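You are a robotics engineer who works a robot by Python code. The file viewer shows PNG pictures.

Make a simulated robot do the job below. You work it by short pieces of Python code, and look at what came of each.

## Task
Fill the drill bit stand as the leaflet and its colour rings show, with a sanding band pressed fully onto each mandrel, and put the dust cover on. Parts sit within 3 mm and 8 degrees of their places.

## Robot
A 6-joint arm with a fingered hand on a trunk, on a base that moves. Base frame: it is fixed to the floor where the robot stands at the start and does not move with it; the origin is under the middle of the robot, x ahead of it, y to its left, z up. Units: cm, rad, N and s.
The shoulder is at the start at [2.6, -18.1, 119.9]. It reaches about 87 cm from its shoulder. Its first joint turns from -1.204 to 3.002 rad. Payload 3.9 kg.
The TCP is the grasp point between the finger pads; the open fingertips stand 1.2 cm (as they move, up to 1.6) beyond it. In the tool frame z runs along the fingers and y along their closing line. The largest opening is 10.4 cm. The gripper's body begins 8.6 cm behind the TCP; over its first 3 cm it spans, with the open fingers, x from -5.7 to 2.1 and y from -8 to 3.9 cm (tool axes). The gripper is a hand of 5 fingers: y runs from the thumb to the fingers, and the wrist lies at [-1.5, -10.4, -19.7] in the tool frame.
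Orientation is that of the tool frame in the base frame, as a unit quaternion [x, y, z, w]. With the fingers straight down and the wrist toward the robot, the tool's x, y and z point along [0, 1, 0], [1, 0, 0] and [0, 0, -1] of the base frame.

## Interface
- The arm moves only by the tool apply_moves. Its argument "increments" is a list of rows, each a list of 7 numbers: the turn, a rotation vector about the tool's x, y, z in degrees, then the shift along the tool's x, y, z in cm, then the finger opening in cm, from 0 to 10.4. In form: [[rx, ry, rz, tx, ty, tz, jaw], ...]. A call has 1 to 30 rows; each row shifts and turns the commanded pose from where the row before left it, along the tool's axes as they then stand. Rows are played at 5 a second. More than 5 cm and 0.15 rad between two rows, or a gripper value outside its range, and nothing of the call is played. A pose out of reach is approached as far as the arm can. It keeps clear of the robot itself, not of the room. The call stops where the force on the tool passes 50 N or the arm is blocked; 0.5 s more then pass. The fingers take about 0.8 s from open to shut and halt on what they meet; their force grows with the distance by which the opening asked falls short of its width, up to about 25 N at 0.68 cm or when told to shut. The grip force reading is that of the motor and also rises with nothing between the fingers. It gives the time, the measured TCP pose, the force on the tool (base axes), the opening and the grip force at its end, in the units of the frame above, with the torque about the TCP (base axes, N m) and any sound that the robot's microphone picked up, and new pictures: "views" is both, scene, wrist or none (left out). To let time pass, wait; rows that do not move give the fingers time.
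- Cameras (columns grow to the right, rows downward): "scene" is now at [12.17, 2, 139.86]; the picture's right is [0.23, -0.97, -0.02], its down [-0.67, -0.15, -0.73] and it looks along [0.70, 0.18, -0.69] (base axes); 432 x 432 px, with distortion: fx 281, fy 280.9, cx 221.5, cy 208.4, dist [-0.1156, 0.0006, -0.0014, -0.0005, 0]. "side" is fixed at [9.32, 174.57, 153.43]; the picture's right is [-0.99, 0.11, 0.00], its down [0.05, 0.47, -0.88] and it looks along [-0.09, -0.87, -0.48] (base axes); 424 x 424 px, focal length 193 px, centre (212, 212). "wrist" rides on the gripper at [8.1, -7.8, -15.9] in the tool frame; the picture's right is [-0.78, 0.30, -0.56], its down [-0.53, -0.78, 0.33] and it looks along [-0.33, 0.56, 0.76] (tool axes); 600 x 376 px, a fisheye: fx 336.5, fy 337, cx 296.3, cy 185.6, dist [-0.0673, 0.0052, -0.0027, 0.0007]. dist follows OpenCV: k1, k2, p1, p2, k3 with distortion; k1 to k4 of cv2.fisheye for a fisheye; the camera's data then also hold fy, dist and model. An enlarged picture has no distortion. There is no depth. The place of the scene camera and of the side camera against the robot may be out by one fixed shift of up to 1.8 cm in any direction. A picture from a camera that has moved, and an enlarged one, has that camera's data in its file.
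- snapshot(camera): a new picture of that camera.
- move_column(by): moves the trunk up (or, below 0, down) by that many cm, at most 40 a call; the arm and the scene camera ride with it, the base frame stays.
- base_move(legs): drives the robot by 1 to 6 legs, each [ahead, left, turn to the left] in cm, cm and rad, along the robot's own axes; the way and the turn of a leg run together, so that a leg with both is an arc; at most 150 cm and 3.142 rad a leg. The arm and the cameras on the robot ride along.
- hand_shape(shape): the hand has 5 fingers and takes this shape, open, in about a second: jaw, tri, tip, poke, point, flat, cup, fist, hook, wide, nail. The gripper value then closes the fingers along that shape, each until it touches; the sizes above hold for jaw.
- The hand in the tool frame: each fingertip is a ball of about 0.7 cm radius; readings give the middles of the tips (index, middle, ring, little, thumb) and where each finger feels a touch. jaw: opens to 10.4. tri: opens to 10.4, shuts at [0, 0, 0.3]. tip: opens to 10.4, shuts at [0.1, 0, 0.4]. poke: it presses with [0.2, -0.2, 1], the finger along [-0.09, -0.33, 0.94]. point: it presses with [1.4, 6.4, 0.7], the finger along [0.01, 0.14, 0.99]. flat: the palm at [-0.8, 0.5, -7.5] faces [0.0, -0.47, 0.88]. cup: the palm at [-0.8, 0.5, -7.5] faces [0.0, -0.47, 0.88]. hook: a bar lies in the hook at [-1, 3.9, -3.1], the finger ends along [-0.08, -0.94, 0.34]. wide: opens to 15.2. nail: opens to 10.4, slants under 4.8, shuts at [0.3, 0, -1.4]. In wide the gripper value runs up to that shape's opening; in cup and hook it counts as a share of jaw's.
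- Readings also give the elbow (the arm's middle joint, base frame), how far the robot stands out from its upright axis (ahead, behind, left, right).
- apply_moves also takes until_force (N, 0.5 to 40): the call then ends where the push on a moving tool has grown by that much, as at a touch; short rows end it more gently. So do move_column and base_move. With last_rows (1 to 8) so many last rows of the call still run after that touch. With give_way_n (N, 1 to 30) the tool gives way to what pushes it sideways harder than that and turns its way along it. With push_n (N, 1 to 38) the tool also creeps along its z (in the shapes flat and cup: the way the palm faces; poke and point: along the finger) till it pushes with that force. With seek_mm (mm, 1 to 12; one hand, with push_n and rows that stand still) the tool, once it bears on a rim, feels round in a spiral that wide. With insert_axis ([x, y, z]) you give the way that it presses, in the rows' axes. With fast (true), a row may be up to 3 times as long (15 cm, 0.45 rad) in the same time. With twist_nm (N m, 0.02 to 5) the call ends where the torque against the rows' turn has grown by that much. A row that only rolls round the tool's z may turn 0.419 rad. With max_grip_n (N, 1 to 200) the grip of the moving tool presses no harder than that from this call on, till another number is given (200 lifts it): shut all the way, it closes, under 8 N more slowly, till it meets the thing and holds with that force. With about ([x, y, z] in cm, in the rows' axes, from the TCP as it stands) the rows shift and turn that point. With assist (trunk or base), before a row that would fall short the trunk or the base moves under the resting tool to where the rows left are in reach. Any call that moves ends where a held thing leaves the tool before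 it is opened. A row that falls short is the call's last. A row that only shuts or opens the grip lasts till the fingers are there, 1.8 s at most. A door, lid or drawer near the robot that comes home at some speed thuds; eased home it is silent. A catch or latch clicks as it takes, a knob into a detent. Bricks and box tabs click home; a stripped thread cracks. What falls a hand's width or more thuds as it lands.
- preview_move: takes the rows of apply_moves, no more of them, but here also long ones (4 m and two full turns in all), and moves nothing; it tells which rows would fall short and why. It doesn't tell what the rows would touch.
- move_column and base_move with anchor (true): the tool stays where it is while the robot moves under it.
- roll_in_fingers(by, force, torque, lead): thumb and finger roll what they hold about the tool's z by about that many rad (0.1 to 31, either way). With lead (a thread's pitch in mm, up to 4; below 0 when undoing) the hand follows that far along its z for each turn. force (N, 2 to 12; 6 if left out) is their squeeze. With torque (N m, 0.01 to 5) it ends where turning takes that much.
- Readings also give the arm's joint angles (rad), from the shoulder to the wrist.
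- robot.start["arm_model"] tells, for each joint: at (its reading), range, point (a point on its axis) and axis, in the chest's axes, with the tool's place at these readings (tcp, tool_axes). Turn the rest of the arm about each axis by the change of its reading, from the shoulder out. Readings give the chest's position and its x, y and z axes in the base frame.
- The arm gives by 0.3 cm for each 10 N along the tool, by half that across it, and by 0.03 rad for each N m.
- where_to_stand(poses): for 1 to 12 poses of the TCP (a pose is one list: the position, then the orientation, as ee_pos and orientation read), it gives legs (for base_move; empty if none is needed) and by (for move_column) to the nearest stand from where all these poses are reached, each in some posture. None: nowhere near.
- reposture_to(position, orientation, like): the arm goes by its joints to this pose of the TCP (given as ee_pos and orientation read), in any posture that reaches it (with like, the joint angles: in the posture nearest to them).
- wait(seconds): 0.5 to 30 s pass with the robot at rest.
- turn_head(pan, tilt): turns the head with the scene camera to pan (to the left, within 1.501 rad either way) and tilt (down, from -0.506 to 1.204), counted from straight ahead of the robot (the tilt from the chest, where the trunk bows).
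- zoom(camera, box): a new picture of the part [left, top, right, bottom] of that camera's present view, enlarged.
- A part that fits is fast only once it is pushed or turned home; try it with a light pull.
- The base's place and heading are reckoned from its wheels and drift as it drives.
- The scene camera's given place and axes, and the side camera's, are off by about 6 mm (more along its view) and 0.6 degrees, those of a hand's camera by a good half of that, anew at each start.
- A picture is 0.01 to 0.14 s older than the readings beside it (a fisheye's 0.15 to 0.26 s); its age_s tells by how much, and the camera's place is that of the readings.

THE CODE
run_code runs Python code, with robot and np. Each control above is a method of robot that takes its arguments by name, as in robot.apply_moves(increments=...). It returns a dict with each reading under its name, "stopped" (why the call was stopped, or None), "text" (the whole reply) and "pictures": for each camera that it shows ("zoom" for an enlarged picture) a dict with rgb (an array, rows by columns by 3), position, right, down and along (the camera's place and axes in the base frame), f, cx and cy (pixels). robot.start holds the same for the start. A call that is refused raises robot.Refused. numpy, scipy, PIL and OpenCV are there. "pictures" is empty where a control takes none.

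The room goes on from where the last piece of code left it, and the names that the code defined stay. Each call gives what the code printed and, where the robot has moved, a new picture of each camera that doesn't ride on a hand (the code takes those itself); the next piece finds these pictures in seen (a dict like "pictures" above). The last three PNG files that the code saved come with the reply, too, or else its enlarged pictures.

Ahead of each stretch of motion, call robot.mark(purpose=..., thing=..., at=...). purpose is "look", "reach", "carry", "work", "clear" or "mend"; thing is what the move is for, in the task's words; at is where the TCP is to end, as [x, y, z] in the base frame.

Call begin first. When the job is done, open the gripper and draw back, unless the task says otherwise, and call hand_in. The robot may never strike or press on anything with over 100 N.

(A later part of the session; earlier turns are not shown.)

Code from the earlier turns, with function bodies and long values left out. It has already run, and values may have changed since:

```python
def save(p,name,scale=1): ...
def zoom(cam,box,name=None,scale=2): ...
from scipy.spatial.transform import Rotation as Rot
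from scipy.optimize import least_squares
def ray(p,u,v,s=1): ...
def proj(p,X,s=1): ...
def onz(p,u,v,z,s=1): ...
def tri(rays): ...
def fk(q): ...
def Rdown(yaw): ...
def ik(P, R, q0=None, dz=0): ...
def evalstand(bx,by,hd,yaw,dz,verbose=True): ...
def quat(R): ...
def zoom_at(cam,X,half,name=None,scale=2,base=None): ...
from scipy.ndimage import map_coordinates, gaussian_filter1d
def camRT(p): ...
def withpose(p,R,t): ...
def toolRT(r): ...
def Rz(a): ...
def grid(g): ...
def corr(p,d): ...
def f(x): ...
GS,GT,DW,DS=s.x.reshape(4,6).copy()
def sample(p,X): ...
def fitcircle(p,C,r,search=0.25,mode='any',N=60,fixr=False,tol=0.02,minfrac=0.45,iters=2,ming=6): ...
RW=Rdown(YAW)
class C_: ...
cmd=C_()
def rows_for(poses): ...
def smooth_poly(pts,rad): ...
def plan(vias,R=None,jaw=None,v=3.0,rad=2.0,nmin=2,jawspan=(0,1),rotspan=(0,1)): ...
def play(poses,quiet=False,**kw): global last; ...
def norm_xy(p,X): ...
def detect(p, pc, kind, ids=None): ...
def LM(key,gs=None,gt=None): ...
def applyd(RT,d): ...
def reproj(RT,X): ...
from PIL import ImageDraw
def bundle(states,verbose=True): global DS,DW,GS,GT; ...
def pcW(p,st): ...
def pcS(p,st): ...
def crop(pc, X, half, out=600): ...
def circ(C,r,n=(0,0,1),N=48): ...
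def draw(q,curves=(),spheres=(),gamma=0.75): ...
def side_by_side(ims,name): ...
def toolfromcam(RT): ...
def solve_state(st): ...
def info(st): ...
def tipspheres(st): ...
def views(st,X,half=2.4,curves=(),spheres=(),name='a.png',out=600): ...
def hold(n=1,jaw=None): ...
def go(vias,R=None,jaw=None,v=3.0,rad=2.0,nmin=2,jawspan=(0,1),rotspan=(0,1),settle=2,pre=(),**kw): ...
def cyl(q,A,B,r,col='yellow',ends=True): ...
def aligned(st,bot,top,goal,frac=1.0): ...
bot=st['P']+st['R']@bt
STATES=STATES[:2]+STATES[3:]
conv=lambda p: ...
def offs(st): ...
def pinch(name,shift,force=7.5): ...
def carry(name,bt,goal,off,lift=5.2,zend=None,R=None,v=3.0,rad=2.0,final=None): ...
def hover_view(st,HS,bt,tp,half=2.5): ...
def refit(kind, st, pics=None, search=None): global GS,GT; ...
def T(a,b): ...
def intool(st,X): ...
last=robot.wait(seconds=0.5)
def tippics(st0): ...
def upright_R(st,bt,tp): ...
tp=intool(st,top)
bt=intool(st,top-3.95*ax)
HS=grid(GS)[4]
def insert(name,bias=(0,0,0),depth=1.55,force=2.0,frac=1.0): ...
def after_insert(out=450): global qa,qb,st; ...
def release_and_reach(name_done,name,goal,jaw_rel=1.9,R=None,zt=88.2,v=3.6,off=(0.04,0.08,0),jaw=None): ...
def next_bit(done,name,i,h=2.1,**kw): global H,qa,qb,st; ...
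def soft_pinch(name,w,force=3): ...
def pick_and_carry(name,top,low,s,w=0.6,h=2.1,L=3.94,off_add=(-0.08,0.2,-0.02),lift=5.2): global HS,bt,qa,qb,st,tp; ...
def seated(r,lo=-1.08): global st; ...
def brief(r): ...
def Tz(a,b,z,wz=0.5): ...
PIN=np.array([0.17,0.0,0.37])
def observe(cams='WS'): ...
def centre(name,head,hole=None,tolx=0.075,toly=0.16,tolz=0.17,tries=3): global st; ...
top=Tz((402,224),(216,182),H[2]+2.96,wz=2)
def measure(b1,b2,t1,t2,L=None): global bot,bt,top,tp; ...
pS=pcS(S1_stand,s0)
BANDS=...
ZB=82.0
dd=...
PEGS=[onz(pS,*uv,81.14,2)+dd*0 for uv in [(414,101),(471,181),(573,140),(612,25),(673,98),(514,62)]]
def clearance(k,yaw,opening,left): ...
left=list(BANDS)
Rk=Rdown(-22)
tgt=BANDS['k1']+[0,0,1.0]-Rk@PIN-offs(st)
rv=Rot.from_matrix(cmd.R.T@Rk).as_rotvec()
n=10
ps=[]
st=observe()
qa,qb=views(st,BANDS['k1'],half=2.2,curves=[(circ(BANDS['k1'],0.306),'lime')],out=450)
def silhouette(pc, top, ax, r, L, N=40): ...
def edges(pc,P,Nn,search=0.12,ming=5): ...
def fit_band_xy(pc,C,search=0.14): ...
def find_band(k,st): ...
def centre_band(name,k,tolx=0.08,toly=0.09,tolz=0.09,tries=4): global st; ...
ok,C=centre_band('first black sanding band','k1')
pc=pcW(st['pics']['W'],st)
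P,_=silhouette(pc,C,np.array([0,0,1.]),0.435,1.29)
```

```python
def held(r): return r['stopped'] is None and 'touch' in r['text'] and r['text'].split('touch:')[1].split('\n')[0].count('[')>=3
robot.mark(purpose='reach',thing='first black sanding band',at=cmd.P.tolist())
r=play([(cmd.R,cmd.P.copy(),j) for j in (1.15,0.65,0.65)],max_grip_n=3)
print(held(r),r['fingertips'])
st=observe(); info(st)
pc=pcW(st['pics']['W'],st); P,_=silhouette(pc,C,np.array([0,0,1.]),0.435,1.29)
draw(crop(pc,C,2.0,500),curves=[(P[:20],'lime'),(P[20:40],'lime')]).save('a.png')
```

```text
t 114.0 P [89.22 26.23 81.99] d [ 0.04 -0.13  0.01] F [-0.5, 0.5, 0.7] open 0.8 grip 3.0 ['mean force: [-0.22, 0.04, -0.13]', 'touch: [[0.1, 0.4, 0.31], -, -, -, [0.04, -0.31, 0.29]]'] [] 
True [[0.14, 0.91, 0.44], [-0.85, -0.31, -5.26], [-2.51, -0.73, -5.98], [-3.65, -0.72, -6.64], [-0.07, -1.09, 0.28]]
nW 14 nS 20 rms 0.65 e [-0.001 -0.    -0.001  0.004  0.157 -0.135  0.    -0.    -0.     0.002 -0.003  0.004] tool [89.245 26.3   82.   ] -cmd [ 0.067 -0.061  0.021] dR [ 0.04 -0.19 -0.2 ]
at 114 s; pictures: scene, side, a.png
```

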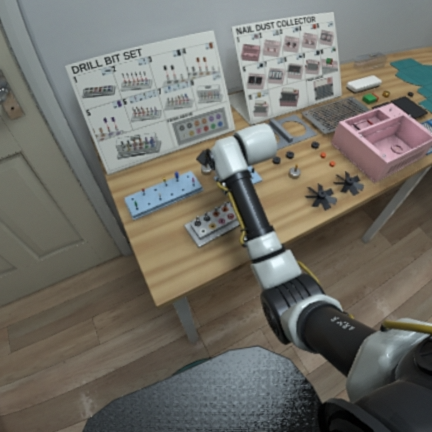

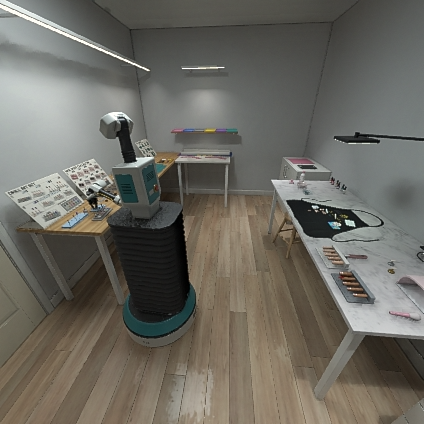

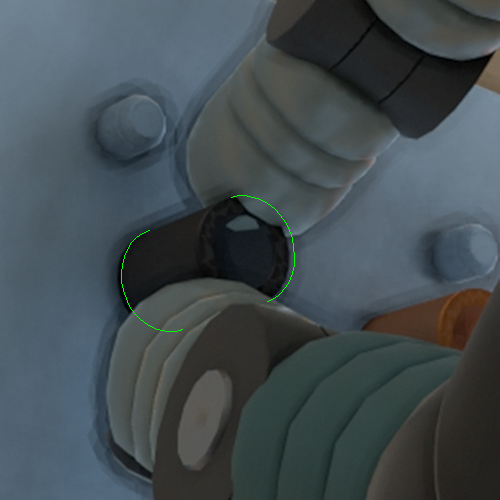

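```python
ZM=2.76   # top of a mandrel above the stand
def carry_band(name,C,s,gap=0.6,off_add=(0,0,0)):
    global HS,bt,tp,st,qa,qb
    tp=intool(st,C); bt=intool(st,C+[0,0,-1.29]); tp[1]=bt[1]=0.5*(tp[1]+PIN[1])
    HS=grid(GS)[s]
    tgt=HS+[0,0,ZM+gap]-RW@bt-offs(st)-np.array(off_add); p0=cmd.P.copy()
    robot.mark(purpose='carry',thing=name,at=(tgt+[0,0,-gap-1.29]).tolist())
    go([p0+[0,0,6.6],tgt+[0,0,1.6],tgt],R=RW,v=3.0,rad=3.0,rotspan=(0.1,0.9))
    st=observe(); info(st)
    band_view()
def band_view(half=1.8,out=600):
    global qa,qb
    b=st['P']+st['R']@bt; t=st['P']+st['R']@tp; print('pred band bottom - nominal mandrel top',b-HS-[0,0,ZM])
    qa,qb=views(st,b+[0,0,-0.2],half=half,curves=[(circ(t,0.435,t-b),'yellow'),(circ(b,0.435,t-b),'yellow'),(circ(HS+[0,0,ZM],0.2),'lime')],out=out)
carry_band('first black sanding band',C,0)
```

```text
t 118.4 P [82.37 42.04 87.17] d [ 0.09 -0.04 -0.05] F [-0.2, 0.4, -0.2] open 0.77 grip 3.2 ['mean force: [0.64, 0.13, -0.06]', 'touch: [[0.08, 0.4, 0.32], -, -, -, [0.01, -0.36, 0.22]]'] [] 
nW 8 nS 16 rms 0.57 e [-0.002  0.001 -0.001  0.093  0.049 -0.022 -0.     0.    -0.    -0.024 -0.006  0.036] tool [82.457 42.101 87.175] -cmd [ 0.176  0.026 -0.041] dR [-0.1  -0.01 -0.26]
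pred band bottom - nominal mandrel top [0.11  0.086 0.538]
at 118 s; pictures: scene, side, a.png
```

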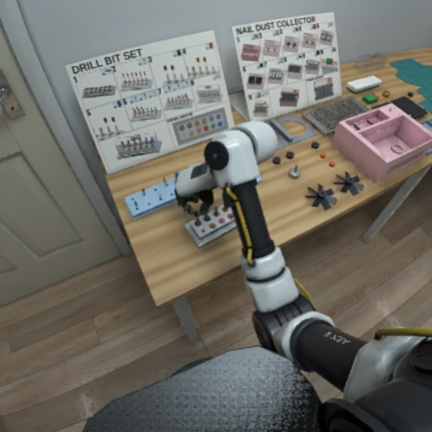

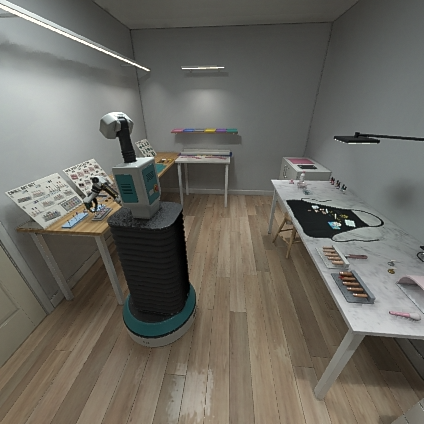

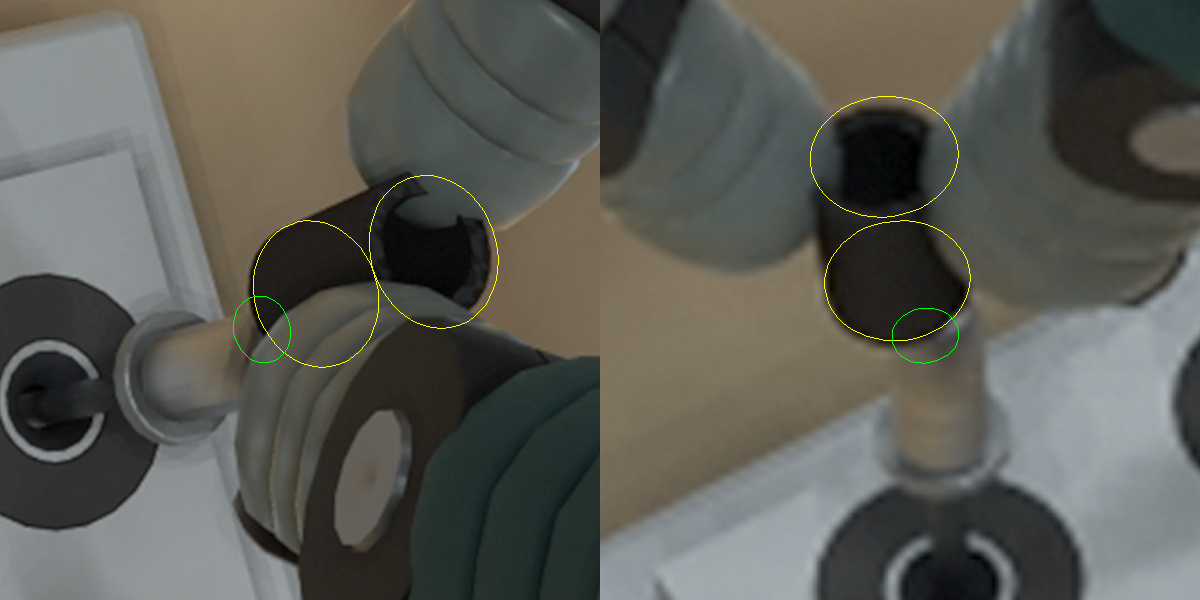

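```python
def sides(pc,A,B,r,n=8):
    ax=(A-B)/np.linalg.norm(A-B); v=(A+B)/2-pc['position']; nn=np.cross(ax,v); nn/=np.linalg.norm(nn)
    s=np.linspace(0,1,n)[:,None]; P=A+(B-A)*s
    return np.vstack([P+r*nn,P-r*nn]),np.vstack([np.tile(nn,(n,1)),np.tile(-nn,(n,1))])
def arc(pc,C,ax,r,far,n=16,span=1.0):
    v=C-pc['position']; nn=np.cross(ax,v); nn/=np.linalg.norm(nn); f=np.cross(nn,ax)
    if (f@v<0)==far: f=-f
    th=np.pi/2+np.linspace(-1,1,n)*np.pi/2*span; U=np.outer(np.cos(th),nn)+np.outer(np.sin(th),f)
    return C+r*U,U
RF=0.43; ZF=1.29
def mandrel_model(pc,x,HS):
    F=HS+[x[2],x[3],-1.2]; Tm=HS+[x[0],x[1],ZM]; ax=(Tm-F)/np.linalg.norm(Tm-F)
    parts=[arc(pc,Tm-ax*(ZF+0.08),ax,RF,False,20),sides(pc,Tm-ax*0.15,Tm-ax*0.95,0.3,10),sides(pc,Tm-ax*2.0,Tm-ax*2.7,0.1175,4),arc(pc,Tm-ax*ZF,ax,0.3,False,10,0.7)]
    return np.vstack([p[0] for p in parts]),np.vstack([p[1] for p in parts])
def band_model(pc,x,t0,b0):
    t=t0+[x[0],x[1],x[4]]; b=b0+[x[2],x[3],x[4]]; ax=(t-b)/np.linalg.norm(t-b)
    parts=[arc(pc,t,ax,0.435,True,16,0.7),arc(pc,b,ax,0.435,False,20),sides(pc,t-ax*0.1,b,0.435,10)]
    return np.vstack([p[0] for p in parts]),np.vstack([p[1] for p in parts])
def modelfit(pcs,model,x0,prior,searches=(0.13,0.08,0.05),sig=(0.012,0.02)):
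    x=np.array(x0,float)
    for se in searches:
        ob=[]
        for pc in pcs:
            P,Nn=model(pc,x); uv,ok=edges(pc,P,Nn,se,ming=3)
            n2=proj(pc,P+0.01*Nn)-proj(pc,P); n2/=np.linalg.norm(n2,axis=1)[:,None]
            ob.append((pc,uv,ok,n2,pc['f']/np.linalg.norm(P[0]-pc['position'])))
        def f(y):
            return np.concatenate([(((proj(pc,model(pc,y)[0])-uv)*n2).sum(1)/sc/sg)[ok] for (pc,uv,ok,n2,sc),sg in zip(ob,sig)])
        def g(y):
            r=f(y); return np.r_[np.sign(r)*np.sqrt(np.log1p(r*r)),prior(y)]
        s=least_squares(g,x); x=s.x
    return x,int((abs(f(x))<1.5).sum())
def dots(q,P,col):
    return [(np.array([p,p+[0.004,0.004,0.004]]),col) for p in P]
def dotview(st,X,half,models,name='a.png',out=600):
    ims=[]
    for pc in (pcW(st['pics']['W'],st),pcS(st['pics']['S'],st)):
        q=crop(pc,X,half,out); im=draw(q); d=ImageDraw.Draw(im)
        for m,col in models:
            for u,v in proj(q,m(q)[0])-0.5: d.ellipse([u-1,v-1,u+1,v+1],fill=col)
        ims.append(im)
    side_by_side(ims,name)
def fit_pair(st,xm0=None,fitband=True,show=True,out=600):
    global bt,tp,bot,top,XM
    pcs=[pcW(st['pics']['W'],st),pcS(st['pics']['S'],st)]
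    xm0=np.zeros(4) if xm0 is None else xm0
    XM,n1=modelfit(pcs,lambda pc,x:mandrel_model(pc,x,HS),xm0,lambda x:np.r_[(x[:2]-xm0[:2])/0.1,x[2:]/0.02])
    t0=st['P']+st['R']@tp; b0=st['P']+st['R']@bt; xb=np.zeros(5); n2=0
    if fitband: xb,n2=modelfit(pcs,lambda pc,x:band_model(pc,x,t0,b0),np.zeros(5),lambda x:np.r_[x[:4]/0.08,x[4]/0.04])
    top=t0+[xb[0],xb[1],xb[4]]; bot=b0+[xb[2],xb[3],xb[4]]; bt,tp=intool(st,bot),intool(st,top)
    Tm=HS+[XM[0],XM[1],ZM]
    print('mandrel',XM,n1,'band change',xb,n2,'band bottom - mandrel top',bot-Tm,'band lean',np.degrees((top-bot)[:2]/1.29),'mandrel lean',np.degrees((XM[:2]-XM[2:])/3.96))
    if show: dotview(st,(bot+Tm)/2+[0,0,-0.3],1.9,[(lambda q:mandrel_model(q,XM,HS),'lime'),(lambda q:band_model(q,xb,t0,b0),'yellow')],out=out)
    return Tm
print(T((178,377),(343,440))[0]-HS)
Tm=fit_pair(st)
```

```text
[ 0.12  -0.118  1.404]
mandrel [-0.051 -0.031  0.012 -0.003] 69 band change [-0.007  0.043  0.004  0.001 -0.056] 87 band bottom - mandrel top [0.166 0.118 0.482] band lean [-0.569  2.065] mandrel lean [-0.909 -0.414]
at 118 s; pictures: a.png
```

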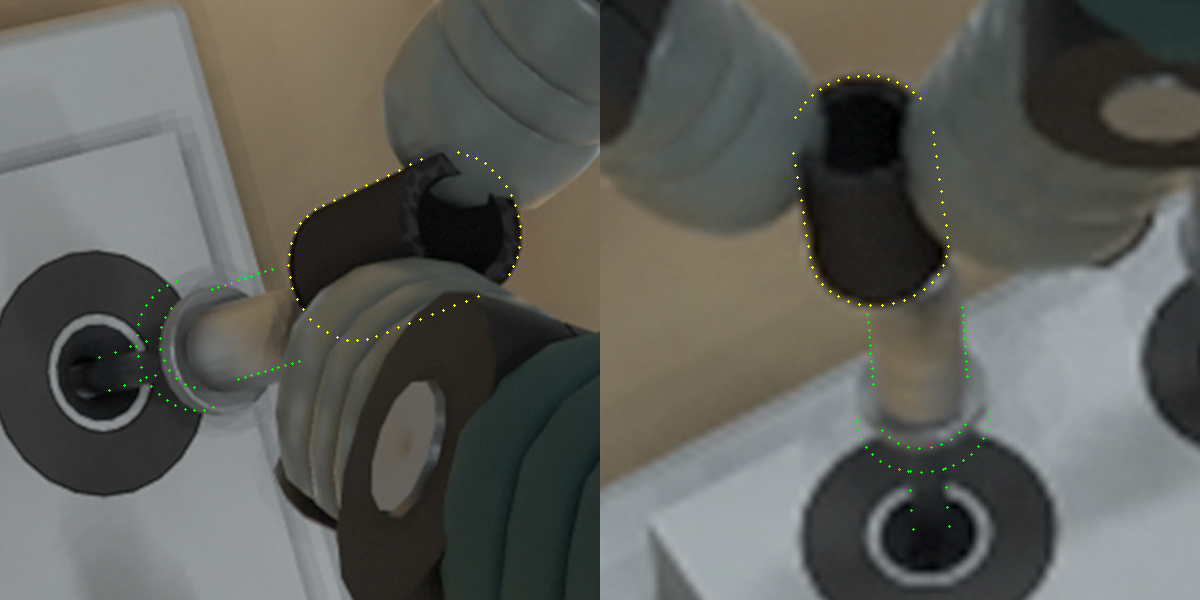

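```python
sG=STATES[-1]
pcs=[pcW(sG['pics']['W'],sG),pcS(sG['pics']['S'],sG)]
Hq=np.array([96.2467,43.0356,81.5749,-0.1886,3.2013,3.6002]); Hq=grid(Hq)[5]
def mfull(pc,x):
    Tm=Hq+x[:3]; ax=np.array([x[3],x[4],1.]); ax/=np.linalg.norm(ax)
    rf,zf,rh=x[5:8]
    parts=[arc(pc,Tm-ax*(zf+0.1),ax,rf,False,20),sides(pc,Tm-ax*0.2,Tm-ax*0.75,rh,10),sides(pc,Tm-ax*2.1,Tm-ax*2.5,0.1175,4),arc(pc,Tm-ax*zf,ax,rh,False,10,0.7),arc(pc,Tm-ax*0.02,ax,0.21,True,8,0.5)]
    return np.vstack([p[0] for p in parts]),np.vstack([p[1] for p in parts])
x0=np.array([-0.012,0.091,2.98,0,0.02,0.42,1.2,0.3])
x,n=modelfit(pcs,mfull,x0,lambda x:(x-x0)/[0.05,0.05,0.03,0.02,0.02,0.03,0.1,0.02],searches=(0.07,0.05,0.04)); print(x,n)
dotview(sG,Hq+[0,0,2],1.3,[(lambda q:mfull(q,x),'lime')],out=500)
```

```text
[0.02  0.139 2.954 0.001 0.031 0.393 1.139 0.289] 125
at 118 s; pictures: a.png
```

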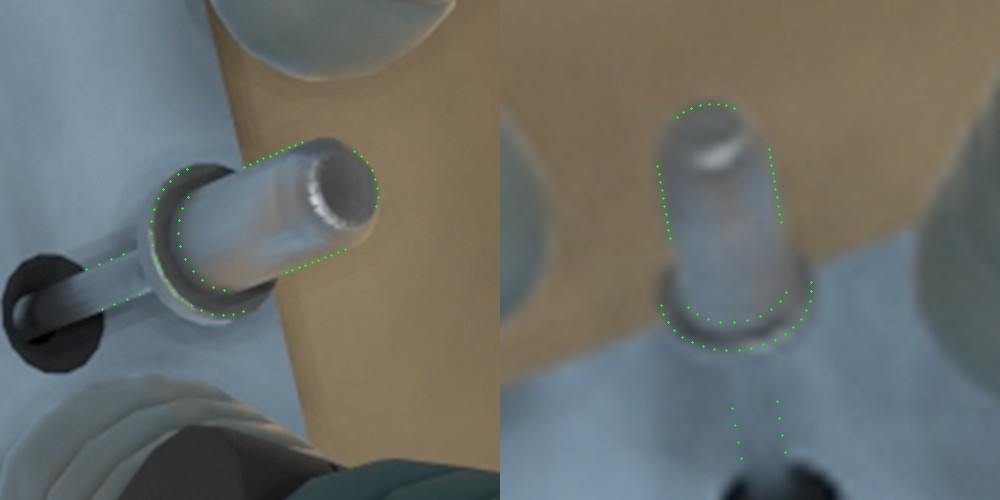

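```python
def mandrel_model(pc,x,HS):
    F=HS+[x[2],x[3],-1.2]; Tm=HS+[x[0],x[1],ZM]; ax=(Tm-F)/np.linalg.norm(Tm-F)
    parts=[arc(pc,Tm-ax*1.32,ax,0.42,False,20),sides(pc,Tm-ax*0.2,Tm-ax*0.75,0.29,10),sides(pc,Tm-ax*2.2,Tm-ax*2.7,0.1175,4),arc(pc,Tm-ax*1.16,ax,0.29,False,10,0.7)]
    return np.vstack([p[0] for p in parts]),np.vstack([p[1] for p in parts])
def fit_mandrel(st,starts=None):
    pcs=[pcW(st['pics']['W'],st),pcS(st['pics']['S'],st)]; res=[]
    if starts is None: starts=[(0,0)]+[(0.17*np.cos(a),0.17*np.sin(a)) for a in np.arange(6)*np.pi/3]
    for s0 in starts:
        x0=np.r_[s0,0,0]
        x,n=modelfit(pcs,lambda pc,x:mandrel_model(pc,x,HS),x0,lambda x:np.r_[x[:2]/0.3,x[2:]/0.025],searches=(0.08,0.06,0.04))
        res.append((n,x))
    res.sort(key=lambda t:-t[0]); print('mandrel fits',[(n,x[:2].round(2).tolist()) for n,x in res[:4]])
    return res[0][1]
def fit_pair(st,starts=None,fitband=True,show=True,out=600,fitm=True):
    global bt,tp,bot,top,XM
    pcs=[pcW(st['pics']['W'],st),pcS(st['pics']['S'],st)]
    if fitm: XM=fit_mandrel(st,starts)
    t0=st['P']+st['R']@tp; b0=st['P']+st['R']@bt; xb=np.zeros(5); n2=0
    if fitband: xb,n2=modelfit(pcs,lambda pc,x:band_model(pc,x,t0,b0),np.zeros(5),lambda x:np.r_[x[:4]/0.08,x[4]/0.04])
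    top=t0+[xb[0],xb[1],xb[4]]; bot=b0+[xb[2],xb[3],xb[4]]; bt,tp=intool(st,bot),intool(st,top)
    Tm=HS+[XM[0],XM[1],ZM]
    print('band change',xb,n2,'band bottom - mandrel top',bot-Tm,'band lean',np.degrees((top-bot)[:2]/1.29),'mandrel lean',np.degrees((XM[:2]-XM[2:])/3.96))
    if show: dotview(st,(bot+Tm)/2+[0,0,-0.3],1.9,[(lambda q:mandrel_model(q,XM,HS),'lime'),(lambda q:band_model(q,xb,t0,b0),'yellow')],out=out)
    return Tm
Tm=fit_pair(st,fitband=False)
```

```text
mandrel fits [(97, [0.1, -0.17]), (87, [-0.01, -0.06]), (86, [-0.06, -0.15]), (81, [0.19, -0.05])]
band change [0. 0. 0. 0. 0.] 0 band bottom - mandrel top [0.015 0.253 0.482] band lean [-0.569  2.065] mandrel lean [ 1.382 -2.673]
at 118 s; pictures: a.png
```

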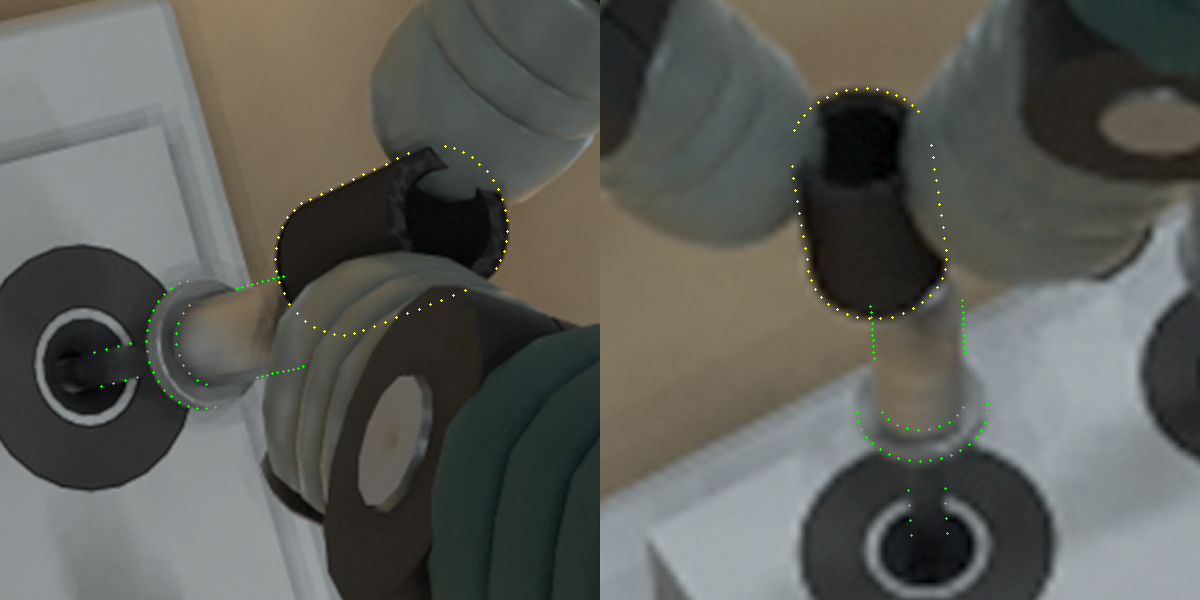

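```python
def over_mandrel(name,Tm,gap=0.12,tol=0.065,tries=3):
    global st,bot,top
    for k in range(tries+1):
        bot=st['P']+st['R']@bt; top=st['P']+st['R']@tp
        d=Tm+[0,0,gap]-bot; print('over',k,-d)
        if (np.linalg.norm(d[:2])<tol and abs(d[2])<0.15) or k==tries: break
        if k==0: Rn,Pn=aligned(st,bot,top,Tm+[0,0,gap],0.6)
        else: Rn,Pn=cmd.R,cmd.P+d*[0.75,0.75,0.5]
        robot.mark(purpose='carry',thing=name,at=Pn.tolist())
        go([Pn],R=Rn,nmin=2,quiet=True); st=observe()
    return np.linalg.norm(d[:2])<tol+0.03
def slide_on(name,Tm,force=2.5,extra=0.2):
    gap=(st['P']+st['R']@bt-Tm)[2]; n=8; tot=gap+1.16+extra; lat=np.r_[-(Tm-HS)[:2],0]
    ps=[]
    for k in range(1,n+1):
        z=tot*k/n; u=np.clip((z-gap-0.3)/0.6,0,1)
        ps.append((cmd.R,cmd.P+[0,0,-z]+lat*u*0.8,cmd.jaw))
    robot.mark(purpose='work',thing=name,at=ps[-1][1].tolist())
    return play(ps,until_force=force)
ok=over_mandrel('first black sanding band',Tm); print(ok)
if ok:
    r=slide_on('first black sanding band',Tm)
    st=observe(); info(st)
    Tm2=fit_pair(st)
```

```text
over 0 [0.015 0.253 0.362]
over 1 [ 0.031 -0.009  0.093]
True
t 121.2 P [82.24 41.79 85.34] d [ 0.05 -0.14  0.06] F [0.2, 0.4, 1.8] open 0.77 grip 3.2 ['touch: [[0.08, 0.36, 0.32], -, -, -, [-0.04, -0.37, 0.33]]'] [] 
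nW 8 nS 17 rms 0.53 e [-0.001  0.001  0.     0.048  0.006 -0.049 -0.     0.    -0.    -0.015 -0.013  0.035] tool [82.348 41.928 85.486] -cmd [0.155 0.001 0.21 ] dR [-0.11 -0.17 -0.2 ]
mandrel fits [(90, [-0.06, 0.02]), (88, [-0.06, 0.02]), (87, [-0.18, 0.11]), (83, [0.02, 0.13])]
band change [ 0.006 -0.01  -0.015  0.025  0.041] 93 band bottom - mandrel top [ 0.049 -0.051 -1.163] band lean [ 0.536 -0.73 ] mandrel lean [-1.021  0.282]
at 121 s; pictures: scene, side, a.png
```

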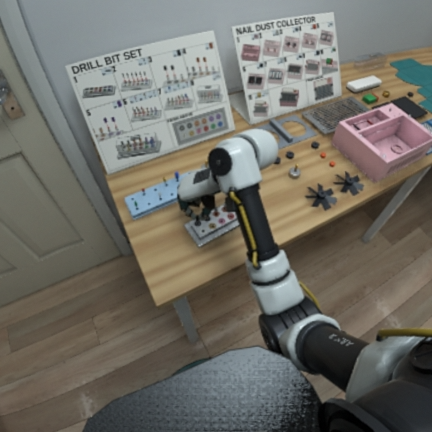

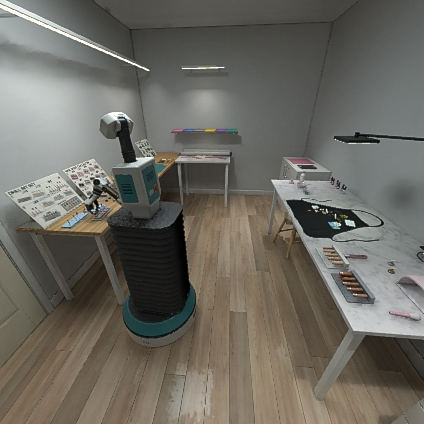

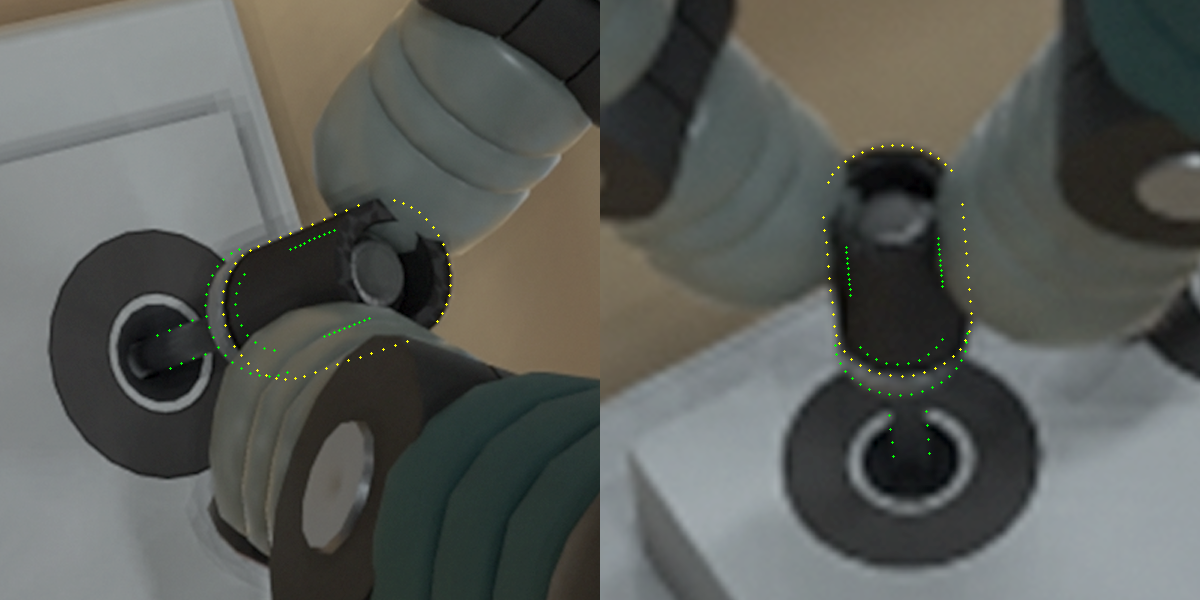

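```python
robot.mark(purpose='work',thing='first black sanding band',at=(cmd.P+[0,0,-0.3]).tolist())
z0=st['P'][2]; p=cmd.P.copy()
r=play([(cmd.R,p,0.3)]+[(cmd.R,p+[0,0,-0.1*k],0.3) for k in range(1,5)]+[(cmd.R,p+[0,0,-0.4],0.3)]*2,max_grip_n=6,until_force=7)
print(r['text'])
st=observe(); info(st)
Tm2=fit_pair(st,starts=[XM[:2]])
```

```text
t 122.8 P [82.31 42.09 85.03] d [0.12 0.16 0.15] F [0.5, 0.3, 1.4] open 0.66 grip 5.7 ['mean force: [0.24, 0.05, 1.43]', 'touch: [[0.08, 0.4, 0.37], -, -, -, [0.07, -0.35, 0.21]]', 'heard: snap'] ['heard: snap'] 
clock: 122.8
ee_pos: [82.31, 42.09, 85.03]
orientation: [0.409, 0.912, 0.008, -0.007]
ft_force: [0.5, 0.3, 1.4]
mean force: [0.24, 0.05, 1.43]
ft_torque: [0.0, 0.02, -0.02]
opening: 0.66
finger_force: 5.7
shape: tip
fingertips: [[0.19, 0.65, 0.28], [-0.93, -0.22, -5.9], [-2.5, -0.5, -6.46], [-3.66, -0.5, -6.92], [0.11, -0.56, 0.08]]
touch: [[0.08, 0.4, 0.37], -, -, -, [0.07, -0.35, 0.21]]
joint angles: [0.382, 0.051, 0.0, 1.958, 0.621, -1.84, -0.695]
elbow: [50.76, 45.68, 89.51]
joints allow a turn about the tool's z of: [0.524, -0.349]
trunk travel left (down, up): [-30.8, 15.0]
robot x, y, heading: [40.64, 68.89, -0.27]
stands out: [54.0, 31.7, 28.4, 29.9]
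chest position: [39.25, 68.91, 120.29]
chest axes: [[0.9618, -0.2667, -0.0614], [0.2673, 0.9636, 0.002], [0.0586, -0.0183, 0.9981]]
head pan, tilt: [-0.401, 0.881]
heard: snap
nW 8 nS 16 rms 0.56 e [ 0.001 -0.    -0.001  0.03  -0.078  0.036 -0.     0.    -0.    -0.025 -0.01   0.048] tool [82.368 42.011 84.909] -cmd [0.175 0.084 0.033] dR [-0.03 -0.06 -0.12]
mandrel fits [(76, [-0.05, 0.12])]
band change [-0.042  0.011  0.025 -0.043  0.032] 63 band bottom - mandrel top [ 0.077 -0.111 -1.708] band lean [-2.299  1.585] mandrel lean [-0.598  1.892]
at 123 s; pictures: scene, side, a.png
```

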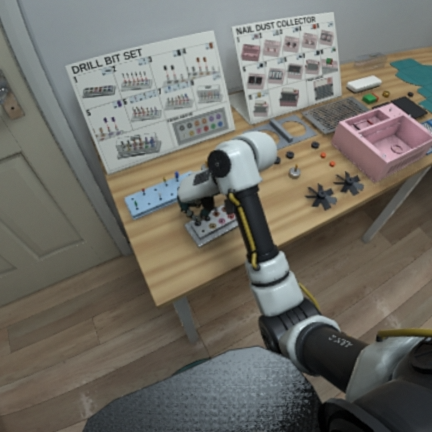

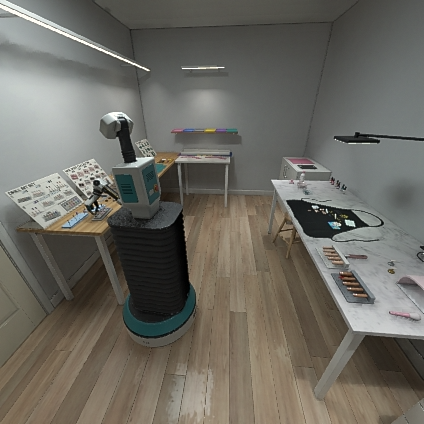

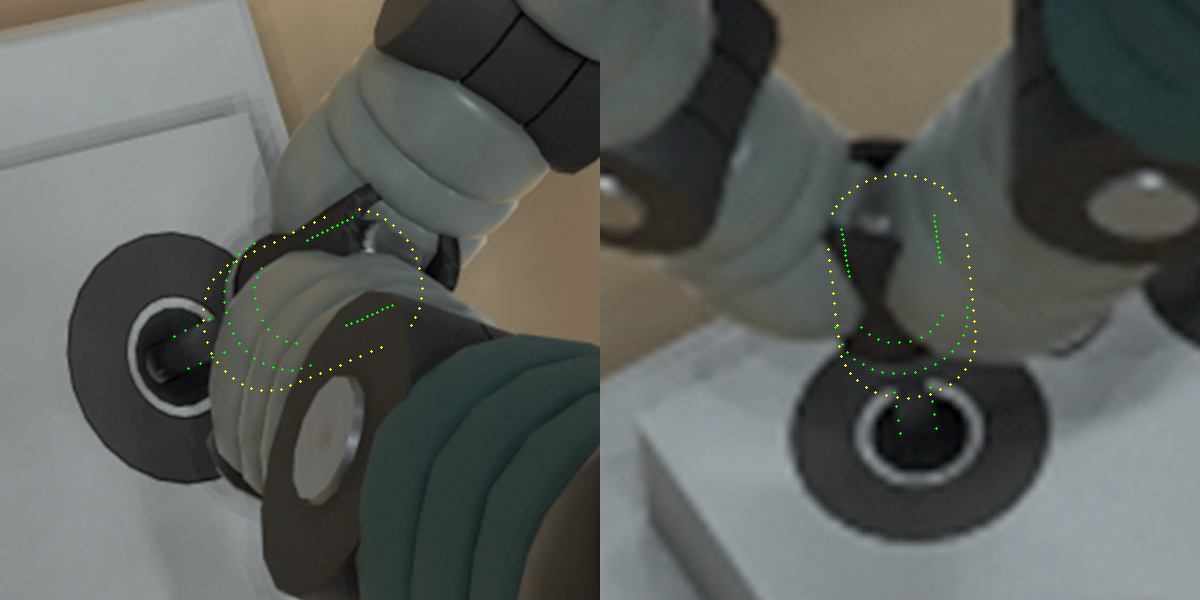

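```python
stP=st
robot.mark(purpose='work',thing='first black sanding band',at=(cmd.P+[0,0,0.5]).tolist())
p=cmd.P.copy()
r=play([(cmd.R,p+[0,0,z],0.3) for z in (0.15,0.35,0.5,0.5,0.5)],max_grip_n=3)
st=observe(); info(st)
def two(sa,sb,X,half=1.9,out=400,name='a.png'):
    side_by_side([draw(crop(pcW(s['pics']['W'],s),X,half,out)) for s in (sa,sb)]+[draw(crop(pcS(s['pics']['S'],s),X,half,out)) for s in (sa,sb)],name)
two(stP,st,HS+[0,0,1.7])
```

```text
t 124.3 P [82.22 41.9  85.19] d [ 0.03 -0.03 -0.19] F [0.4, 0.4, 0.0] open 0.2 grip 0.5 ['mean force: [-0.05, -0.01, -0.09]', 'touch: [[0.12, 0.37, 0.37], -, -, -, -]'] [] 
nW 8 nS 16 rms 0.41 e [-0.001  0.     0.    -0.009  0.064  0.019 -0.    -0.     0.    -0.004 -0.002  0.002] tool [82.355 41.957 85.294] -cmd [ 0.161  0.03  -0.082] dR [-0.08 -0.02 -0.19]
at 124 s; pictures: scene, side, a.png
```

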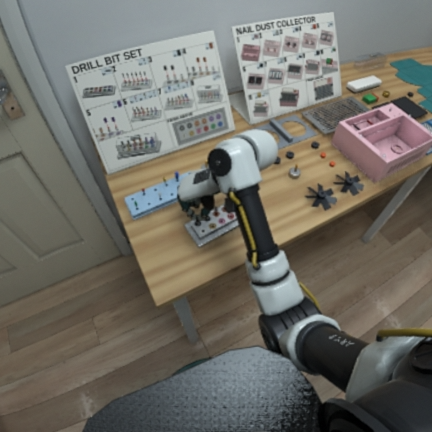

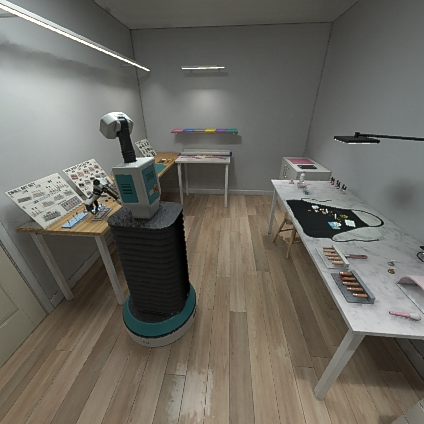

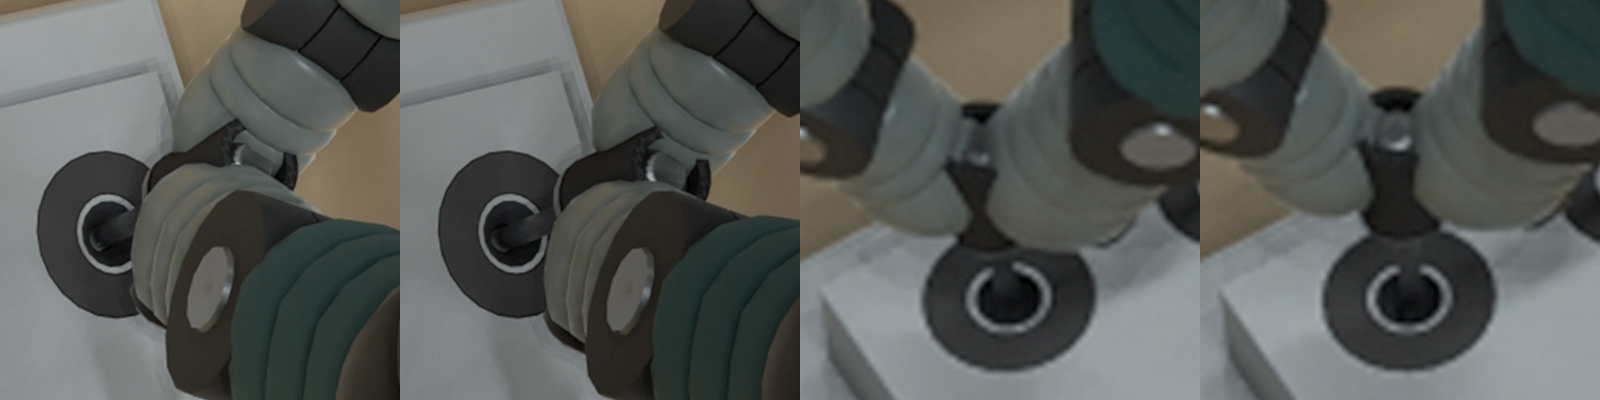

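```python
def set_down(name,dz=0.5):
    p=cmd.P.copy(); robot.mark(purpose='carry',thing=name,at=(p+[0,0,-dz]).tolist())
    return play([(cmd.R,p+[0,0,-dz*u],cmd.jaw) for u in (0.5,1.0)],quiet=True)
def next_band(done,name,k,yaw,off=None):
    global st,qa,qb
    off=offs(st)*[0.5,0.5,0] if off is None else off
    r=release_and_reach(done,name,BANDS[k]+[0,0,1.15],jaw_rel=1.65,zt=87.6,R=Rdown(yaw),off=off)
    st=observe(); info(st)
    C,q=find_band(k,st)
    pc=pcW(st['pics']['W'],st); P,_=silhouette(pc,C,np.array([0,0,1.]),0.435,1.29)
    qa,qb=views(st,C,half=2.2,curves=[(P[:20],'lime'),(P[20:40],'lime')],out=400)
    return C,q
set_down('first black sanding band',0.45)
C,q=next_band('first black sanding band','second black sanding band','k2',55)
draw(crop(pcS(st['pics']['Ss'],st),GS[:3]+[0,0,1],9,600)).save('b.png')
```

```text
t 129.3 P [87.5  18.85 83.73] d [ 0.23 -0.12  0.21] F [-0.3, 0.7, 0.6] open 1.76 grip 0.1 ['mean force: [-0.19, 0.02, 0.04]'] [] 
nW 6 nS 24 rms 0.37 e [-0.     0.    -0.    -0.037  0.081 -0.109  0.     0.     0.    -0.001 -0.005  0.01 ] tool [87.444 18.875 83.662] -cmd [ 0.173 -0.091  0.142] dR [-0.15  0.1  -0.26]
k2 found [-0.042  0.014  0.   ] q 1.00
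at 129 s; pictures: scene, side, a.png, b.png
```

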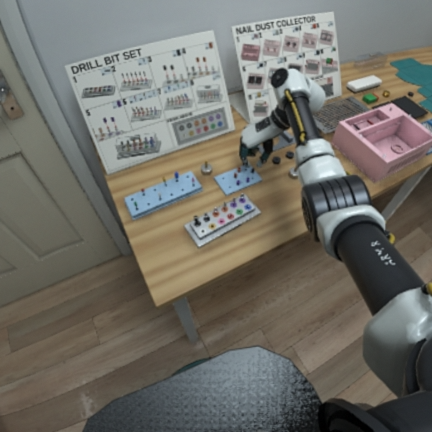

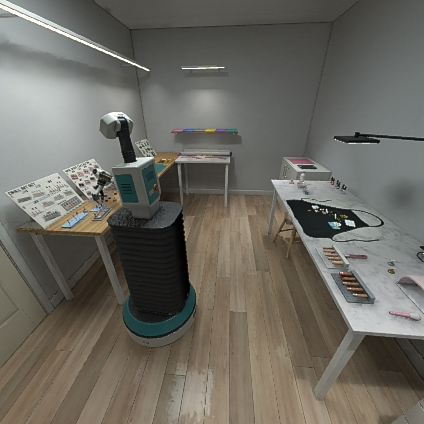

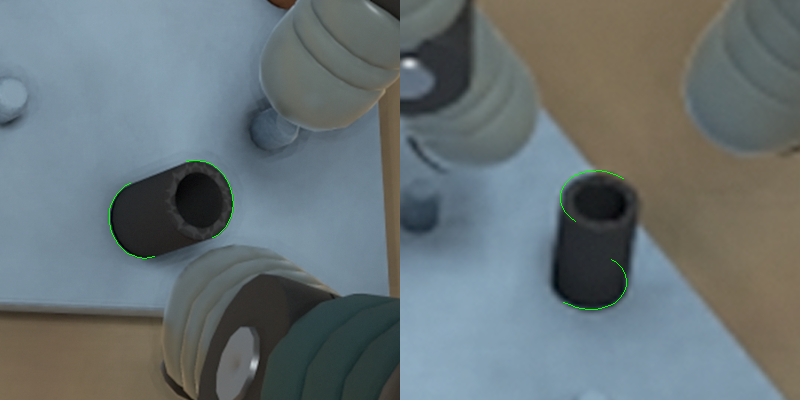

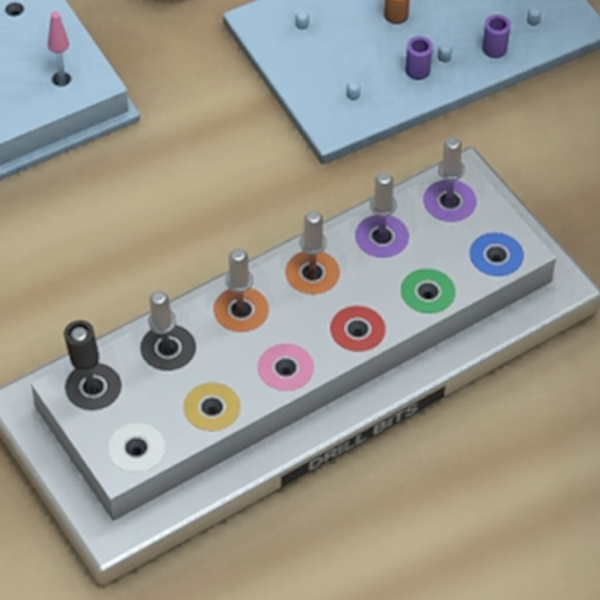

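```python
def pinch_band(name,k,s):
    global st,Tm,C
    ok,C=centre_band(name,k); assert ok
    robot.mark(purpose='reach',thing=name,at=cmd.P.tolist())
    r=play([(cmd.R,cmd.P.copy(),j) for j in (1.15,0.62,0.62)],max_grip_n=3)
    if not held(r):
        st=observe(); views(st,C,half=2.0); print('NOT HELD'); return False
    carry_band(name,C,s)
    Tm=fit_pair(st)
    return True
def carry_band(name,C,s,gap=0.6,off_add=(0,0,0)):
    global HS,bt,tp,st,qa,qb
    tp=intool(st,C); bt=intool(st,C+[0,0,-1.29]); tp[1]=bt[1]=0.5*(tp[1]+PIN[1]); tp[2]+=0.03; bt[2]+=0.03
    HS=grid(GS)[s]
    tgt=HS+[0,0,ZM+gap]-RW@bt-offs(st)-np.array(off_add); p0=cmd.P.copy()
    robot.mark(purpose='carry',thing=name,at=(tgt+[0,0,-gap-1.16]).tolist())
    go([p0+[0,0,6.8],tgt+[0,0,1.6],tgt],R=RW,v=3.0,rad=3.0,rotspan=(0.1,0.9))
    st=observe(); info(st)
pinch_band('second black sanding band','k2',1)
```

```text
k2 found [-0.042  0.014  0.   ] q 1.00
centre 0 [0.18  0.027 1.732]
k2 found [-0.058  0.034  0.   ] q 0.90
centre 1 [-0.063 -0.076 -0.064]
t 132.8 P [87.3  19.08 81.84] d [ 0.16 -0.01  0.05] F [-0.5, -0.7, 0.6] open 0.82 grip 2.9 ['mean force: [0.04, 0.19, 0.04]', 'touch: [[0.14, 0.31, 0.4], -, -, -, [0.04, -0.48, 0.28]]'] [] 
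t 136.3 P [81.68 39.6  87.11] d [-0.14  0.08  0.06] F [-0.1, -1.0, 1.2] open 0.62 grip 0.5 ['mean force: [-0.16, -0.28, -0.22]', 'touch: [[0.13, 0.37, 0.41], -, -, -, [-0.01, -0.59, 0.29]]'] [] 
nW 11 nS 21 rms 0.31 e [-0.001  0.    -0.    -0.013 -0.072 -0.013  0.    -0.     0.     0.012  0.006  0.001] tool [81.848 39.628 87.063] -cmd [0.032 0.106 0.009] dR [-0.13 -0.03 -0.14]
mandrel fits [(88, [0.14, 0.1]), (86, [-0.17, 0.11]), (85, [0.08, 0.22]), (82, [-0.12, 0.27])]
band change [ 0.017 -0.068  0.004 -0.096 -0.004] 90 band bottom - mandrel top [-0.252 -0.115  0.526] band lean [0.581 1.377] mandrel lean [1.733 0.769]
at 136 s; pictures: scene, side, a.png
```

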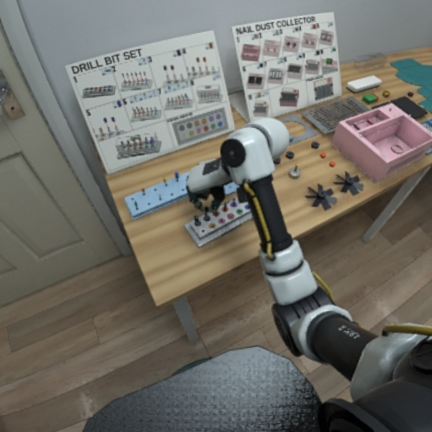

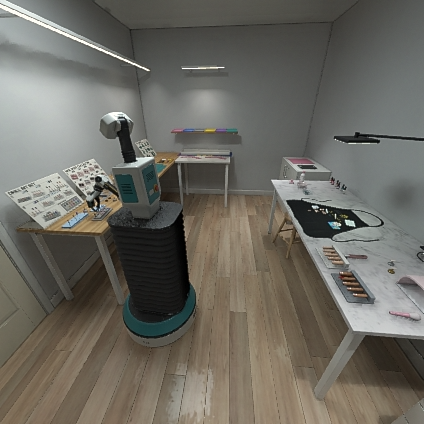

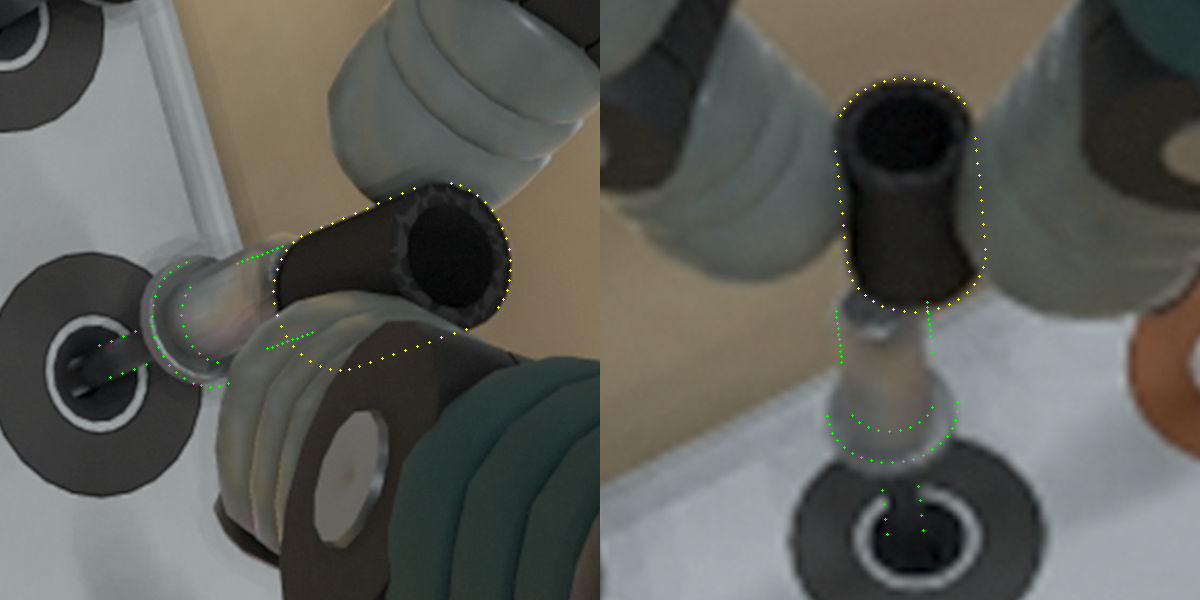

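```python
r=play([(cmd.R,cmd.P.copy(),0.2)]*2,max_grip_n=3)
st=observe(); info(st)
qprev=crop(pcS(st['pics']['Ss'],st),GS[:3]+[0,0,1],9,600)
print('from the clear view',onz(qprev,159.5,298,HS[2]+ZM)-HS)
def mandrel_model(pc,x,HS):
    F=HS+[x[2],x[3],-1.2]; Tm=HS+[x[0],x[1],ZM]; ax=(Tm-F)/np.linalg.norm(Tm-F)
    parts=[arc(pc,Tm-ax*1.32,ax,0.42,False,20),sides(pc,Tm-ax*0.2,Tm-ax*0.75,0.29,10),sides(pc,Tm-ax*2.2,Tm-ax*2.7,0.1175,4),arc(pc,Tm-ax*1.16,ax,0.29,False,10,0.7),arc(pc,Tm-ax*1.19,ax,0.39,False,12,0.6)]
    return np.vstack([p[0] for p in parts]),np.vstack([p[1] for p in parts])
def fit_mandrel(st,starts=None):
    pcs=[pcW(st['pics']['W'],st),pcS(st['pics']['S'],st)]; res=[]
    if starts is None: starts=[(a,b) for a in (-0.2,-0.1,0,0.1,0.2) for b in (-0.2,-0.1,0,0.1,0.2) if np.hypot(a,b)<0.26]
    for s0 in starts:
        x0=np.r_[s0,0,0]
        x,n=modelfit(pcs,lambda pc,x:mandrel_model(pc,x,HS),x0,lambda x:np.r_[x[:2]/0.3,x[2:]/0.025],searches=(0.05,0.04))
        res.append((n,x))
    res.sort(key=lambda t:-t[0]); print('mandrel fits',[(n,x[:2].round(2).tolist()) for n,x in res[:6]])
    return res[0][1]
Tm=fit_pair(st)
```

```text
t 137.1 P [81.7  39.61 87.14] d [-0.12  0.09  0.09] F [0.0, 0.2, -0.7] open 0.38 grip 3.4 ['mean force: [0.01, 0.07, 0.3]', 'touch: [[0.12, 0.29, 0.4], -, -, -, [0.07, -0.49, 0.25]]'] [] 
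nW 11 nS 20 rms 0.33 e [-0.001  0.001 -0.    -0.002 -0.071 -0.005 -0.    -0.    -0.     0.005 -0.002  0.008] tool [81.884 39.637 87.093] -cmd [0.068 0.116 0.038] dR [-0.13 -0.08 -0.12]
from the clear view [0.002 0.215 2.76 ]
mandrel fits [(127, [0.05, 0.19]), (117, [0.05, 0.2]), (109, [0.13, -0.02]), (107, [0.18, 0.09]), (105, [-0.06, -0.0]), (105, [-0.1, 0.24])]
band change [-0.027  0.031 -0.047  0.01  -0.022] 79 band bottom - mandrel top [-0.172 -0.192  0.534] band lean [1.379 2.326] mandrel lean [0.835 2.902]
at 137 s; pictures: scene, side, a.png
```

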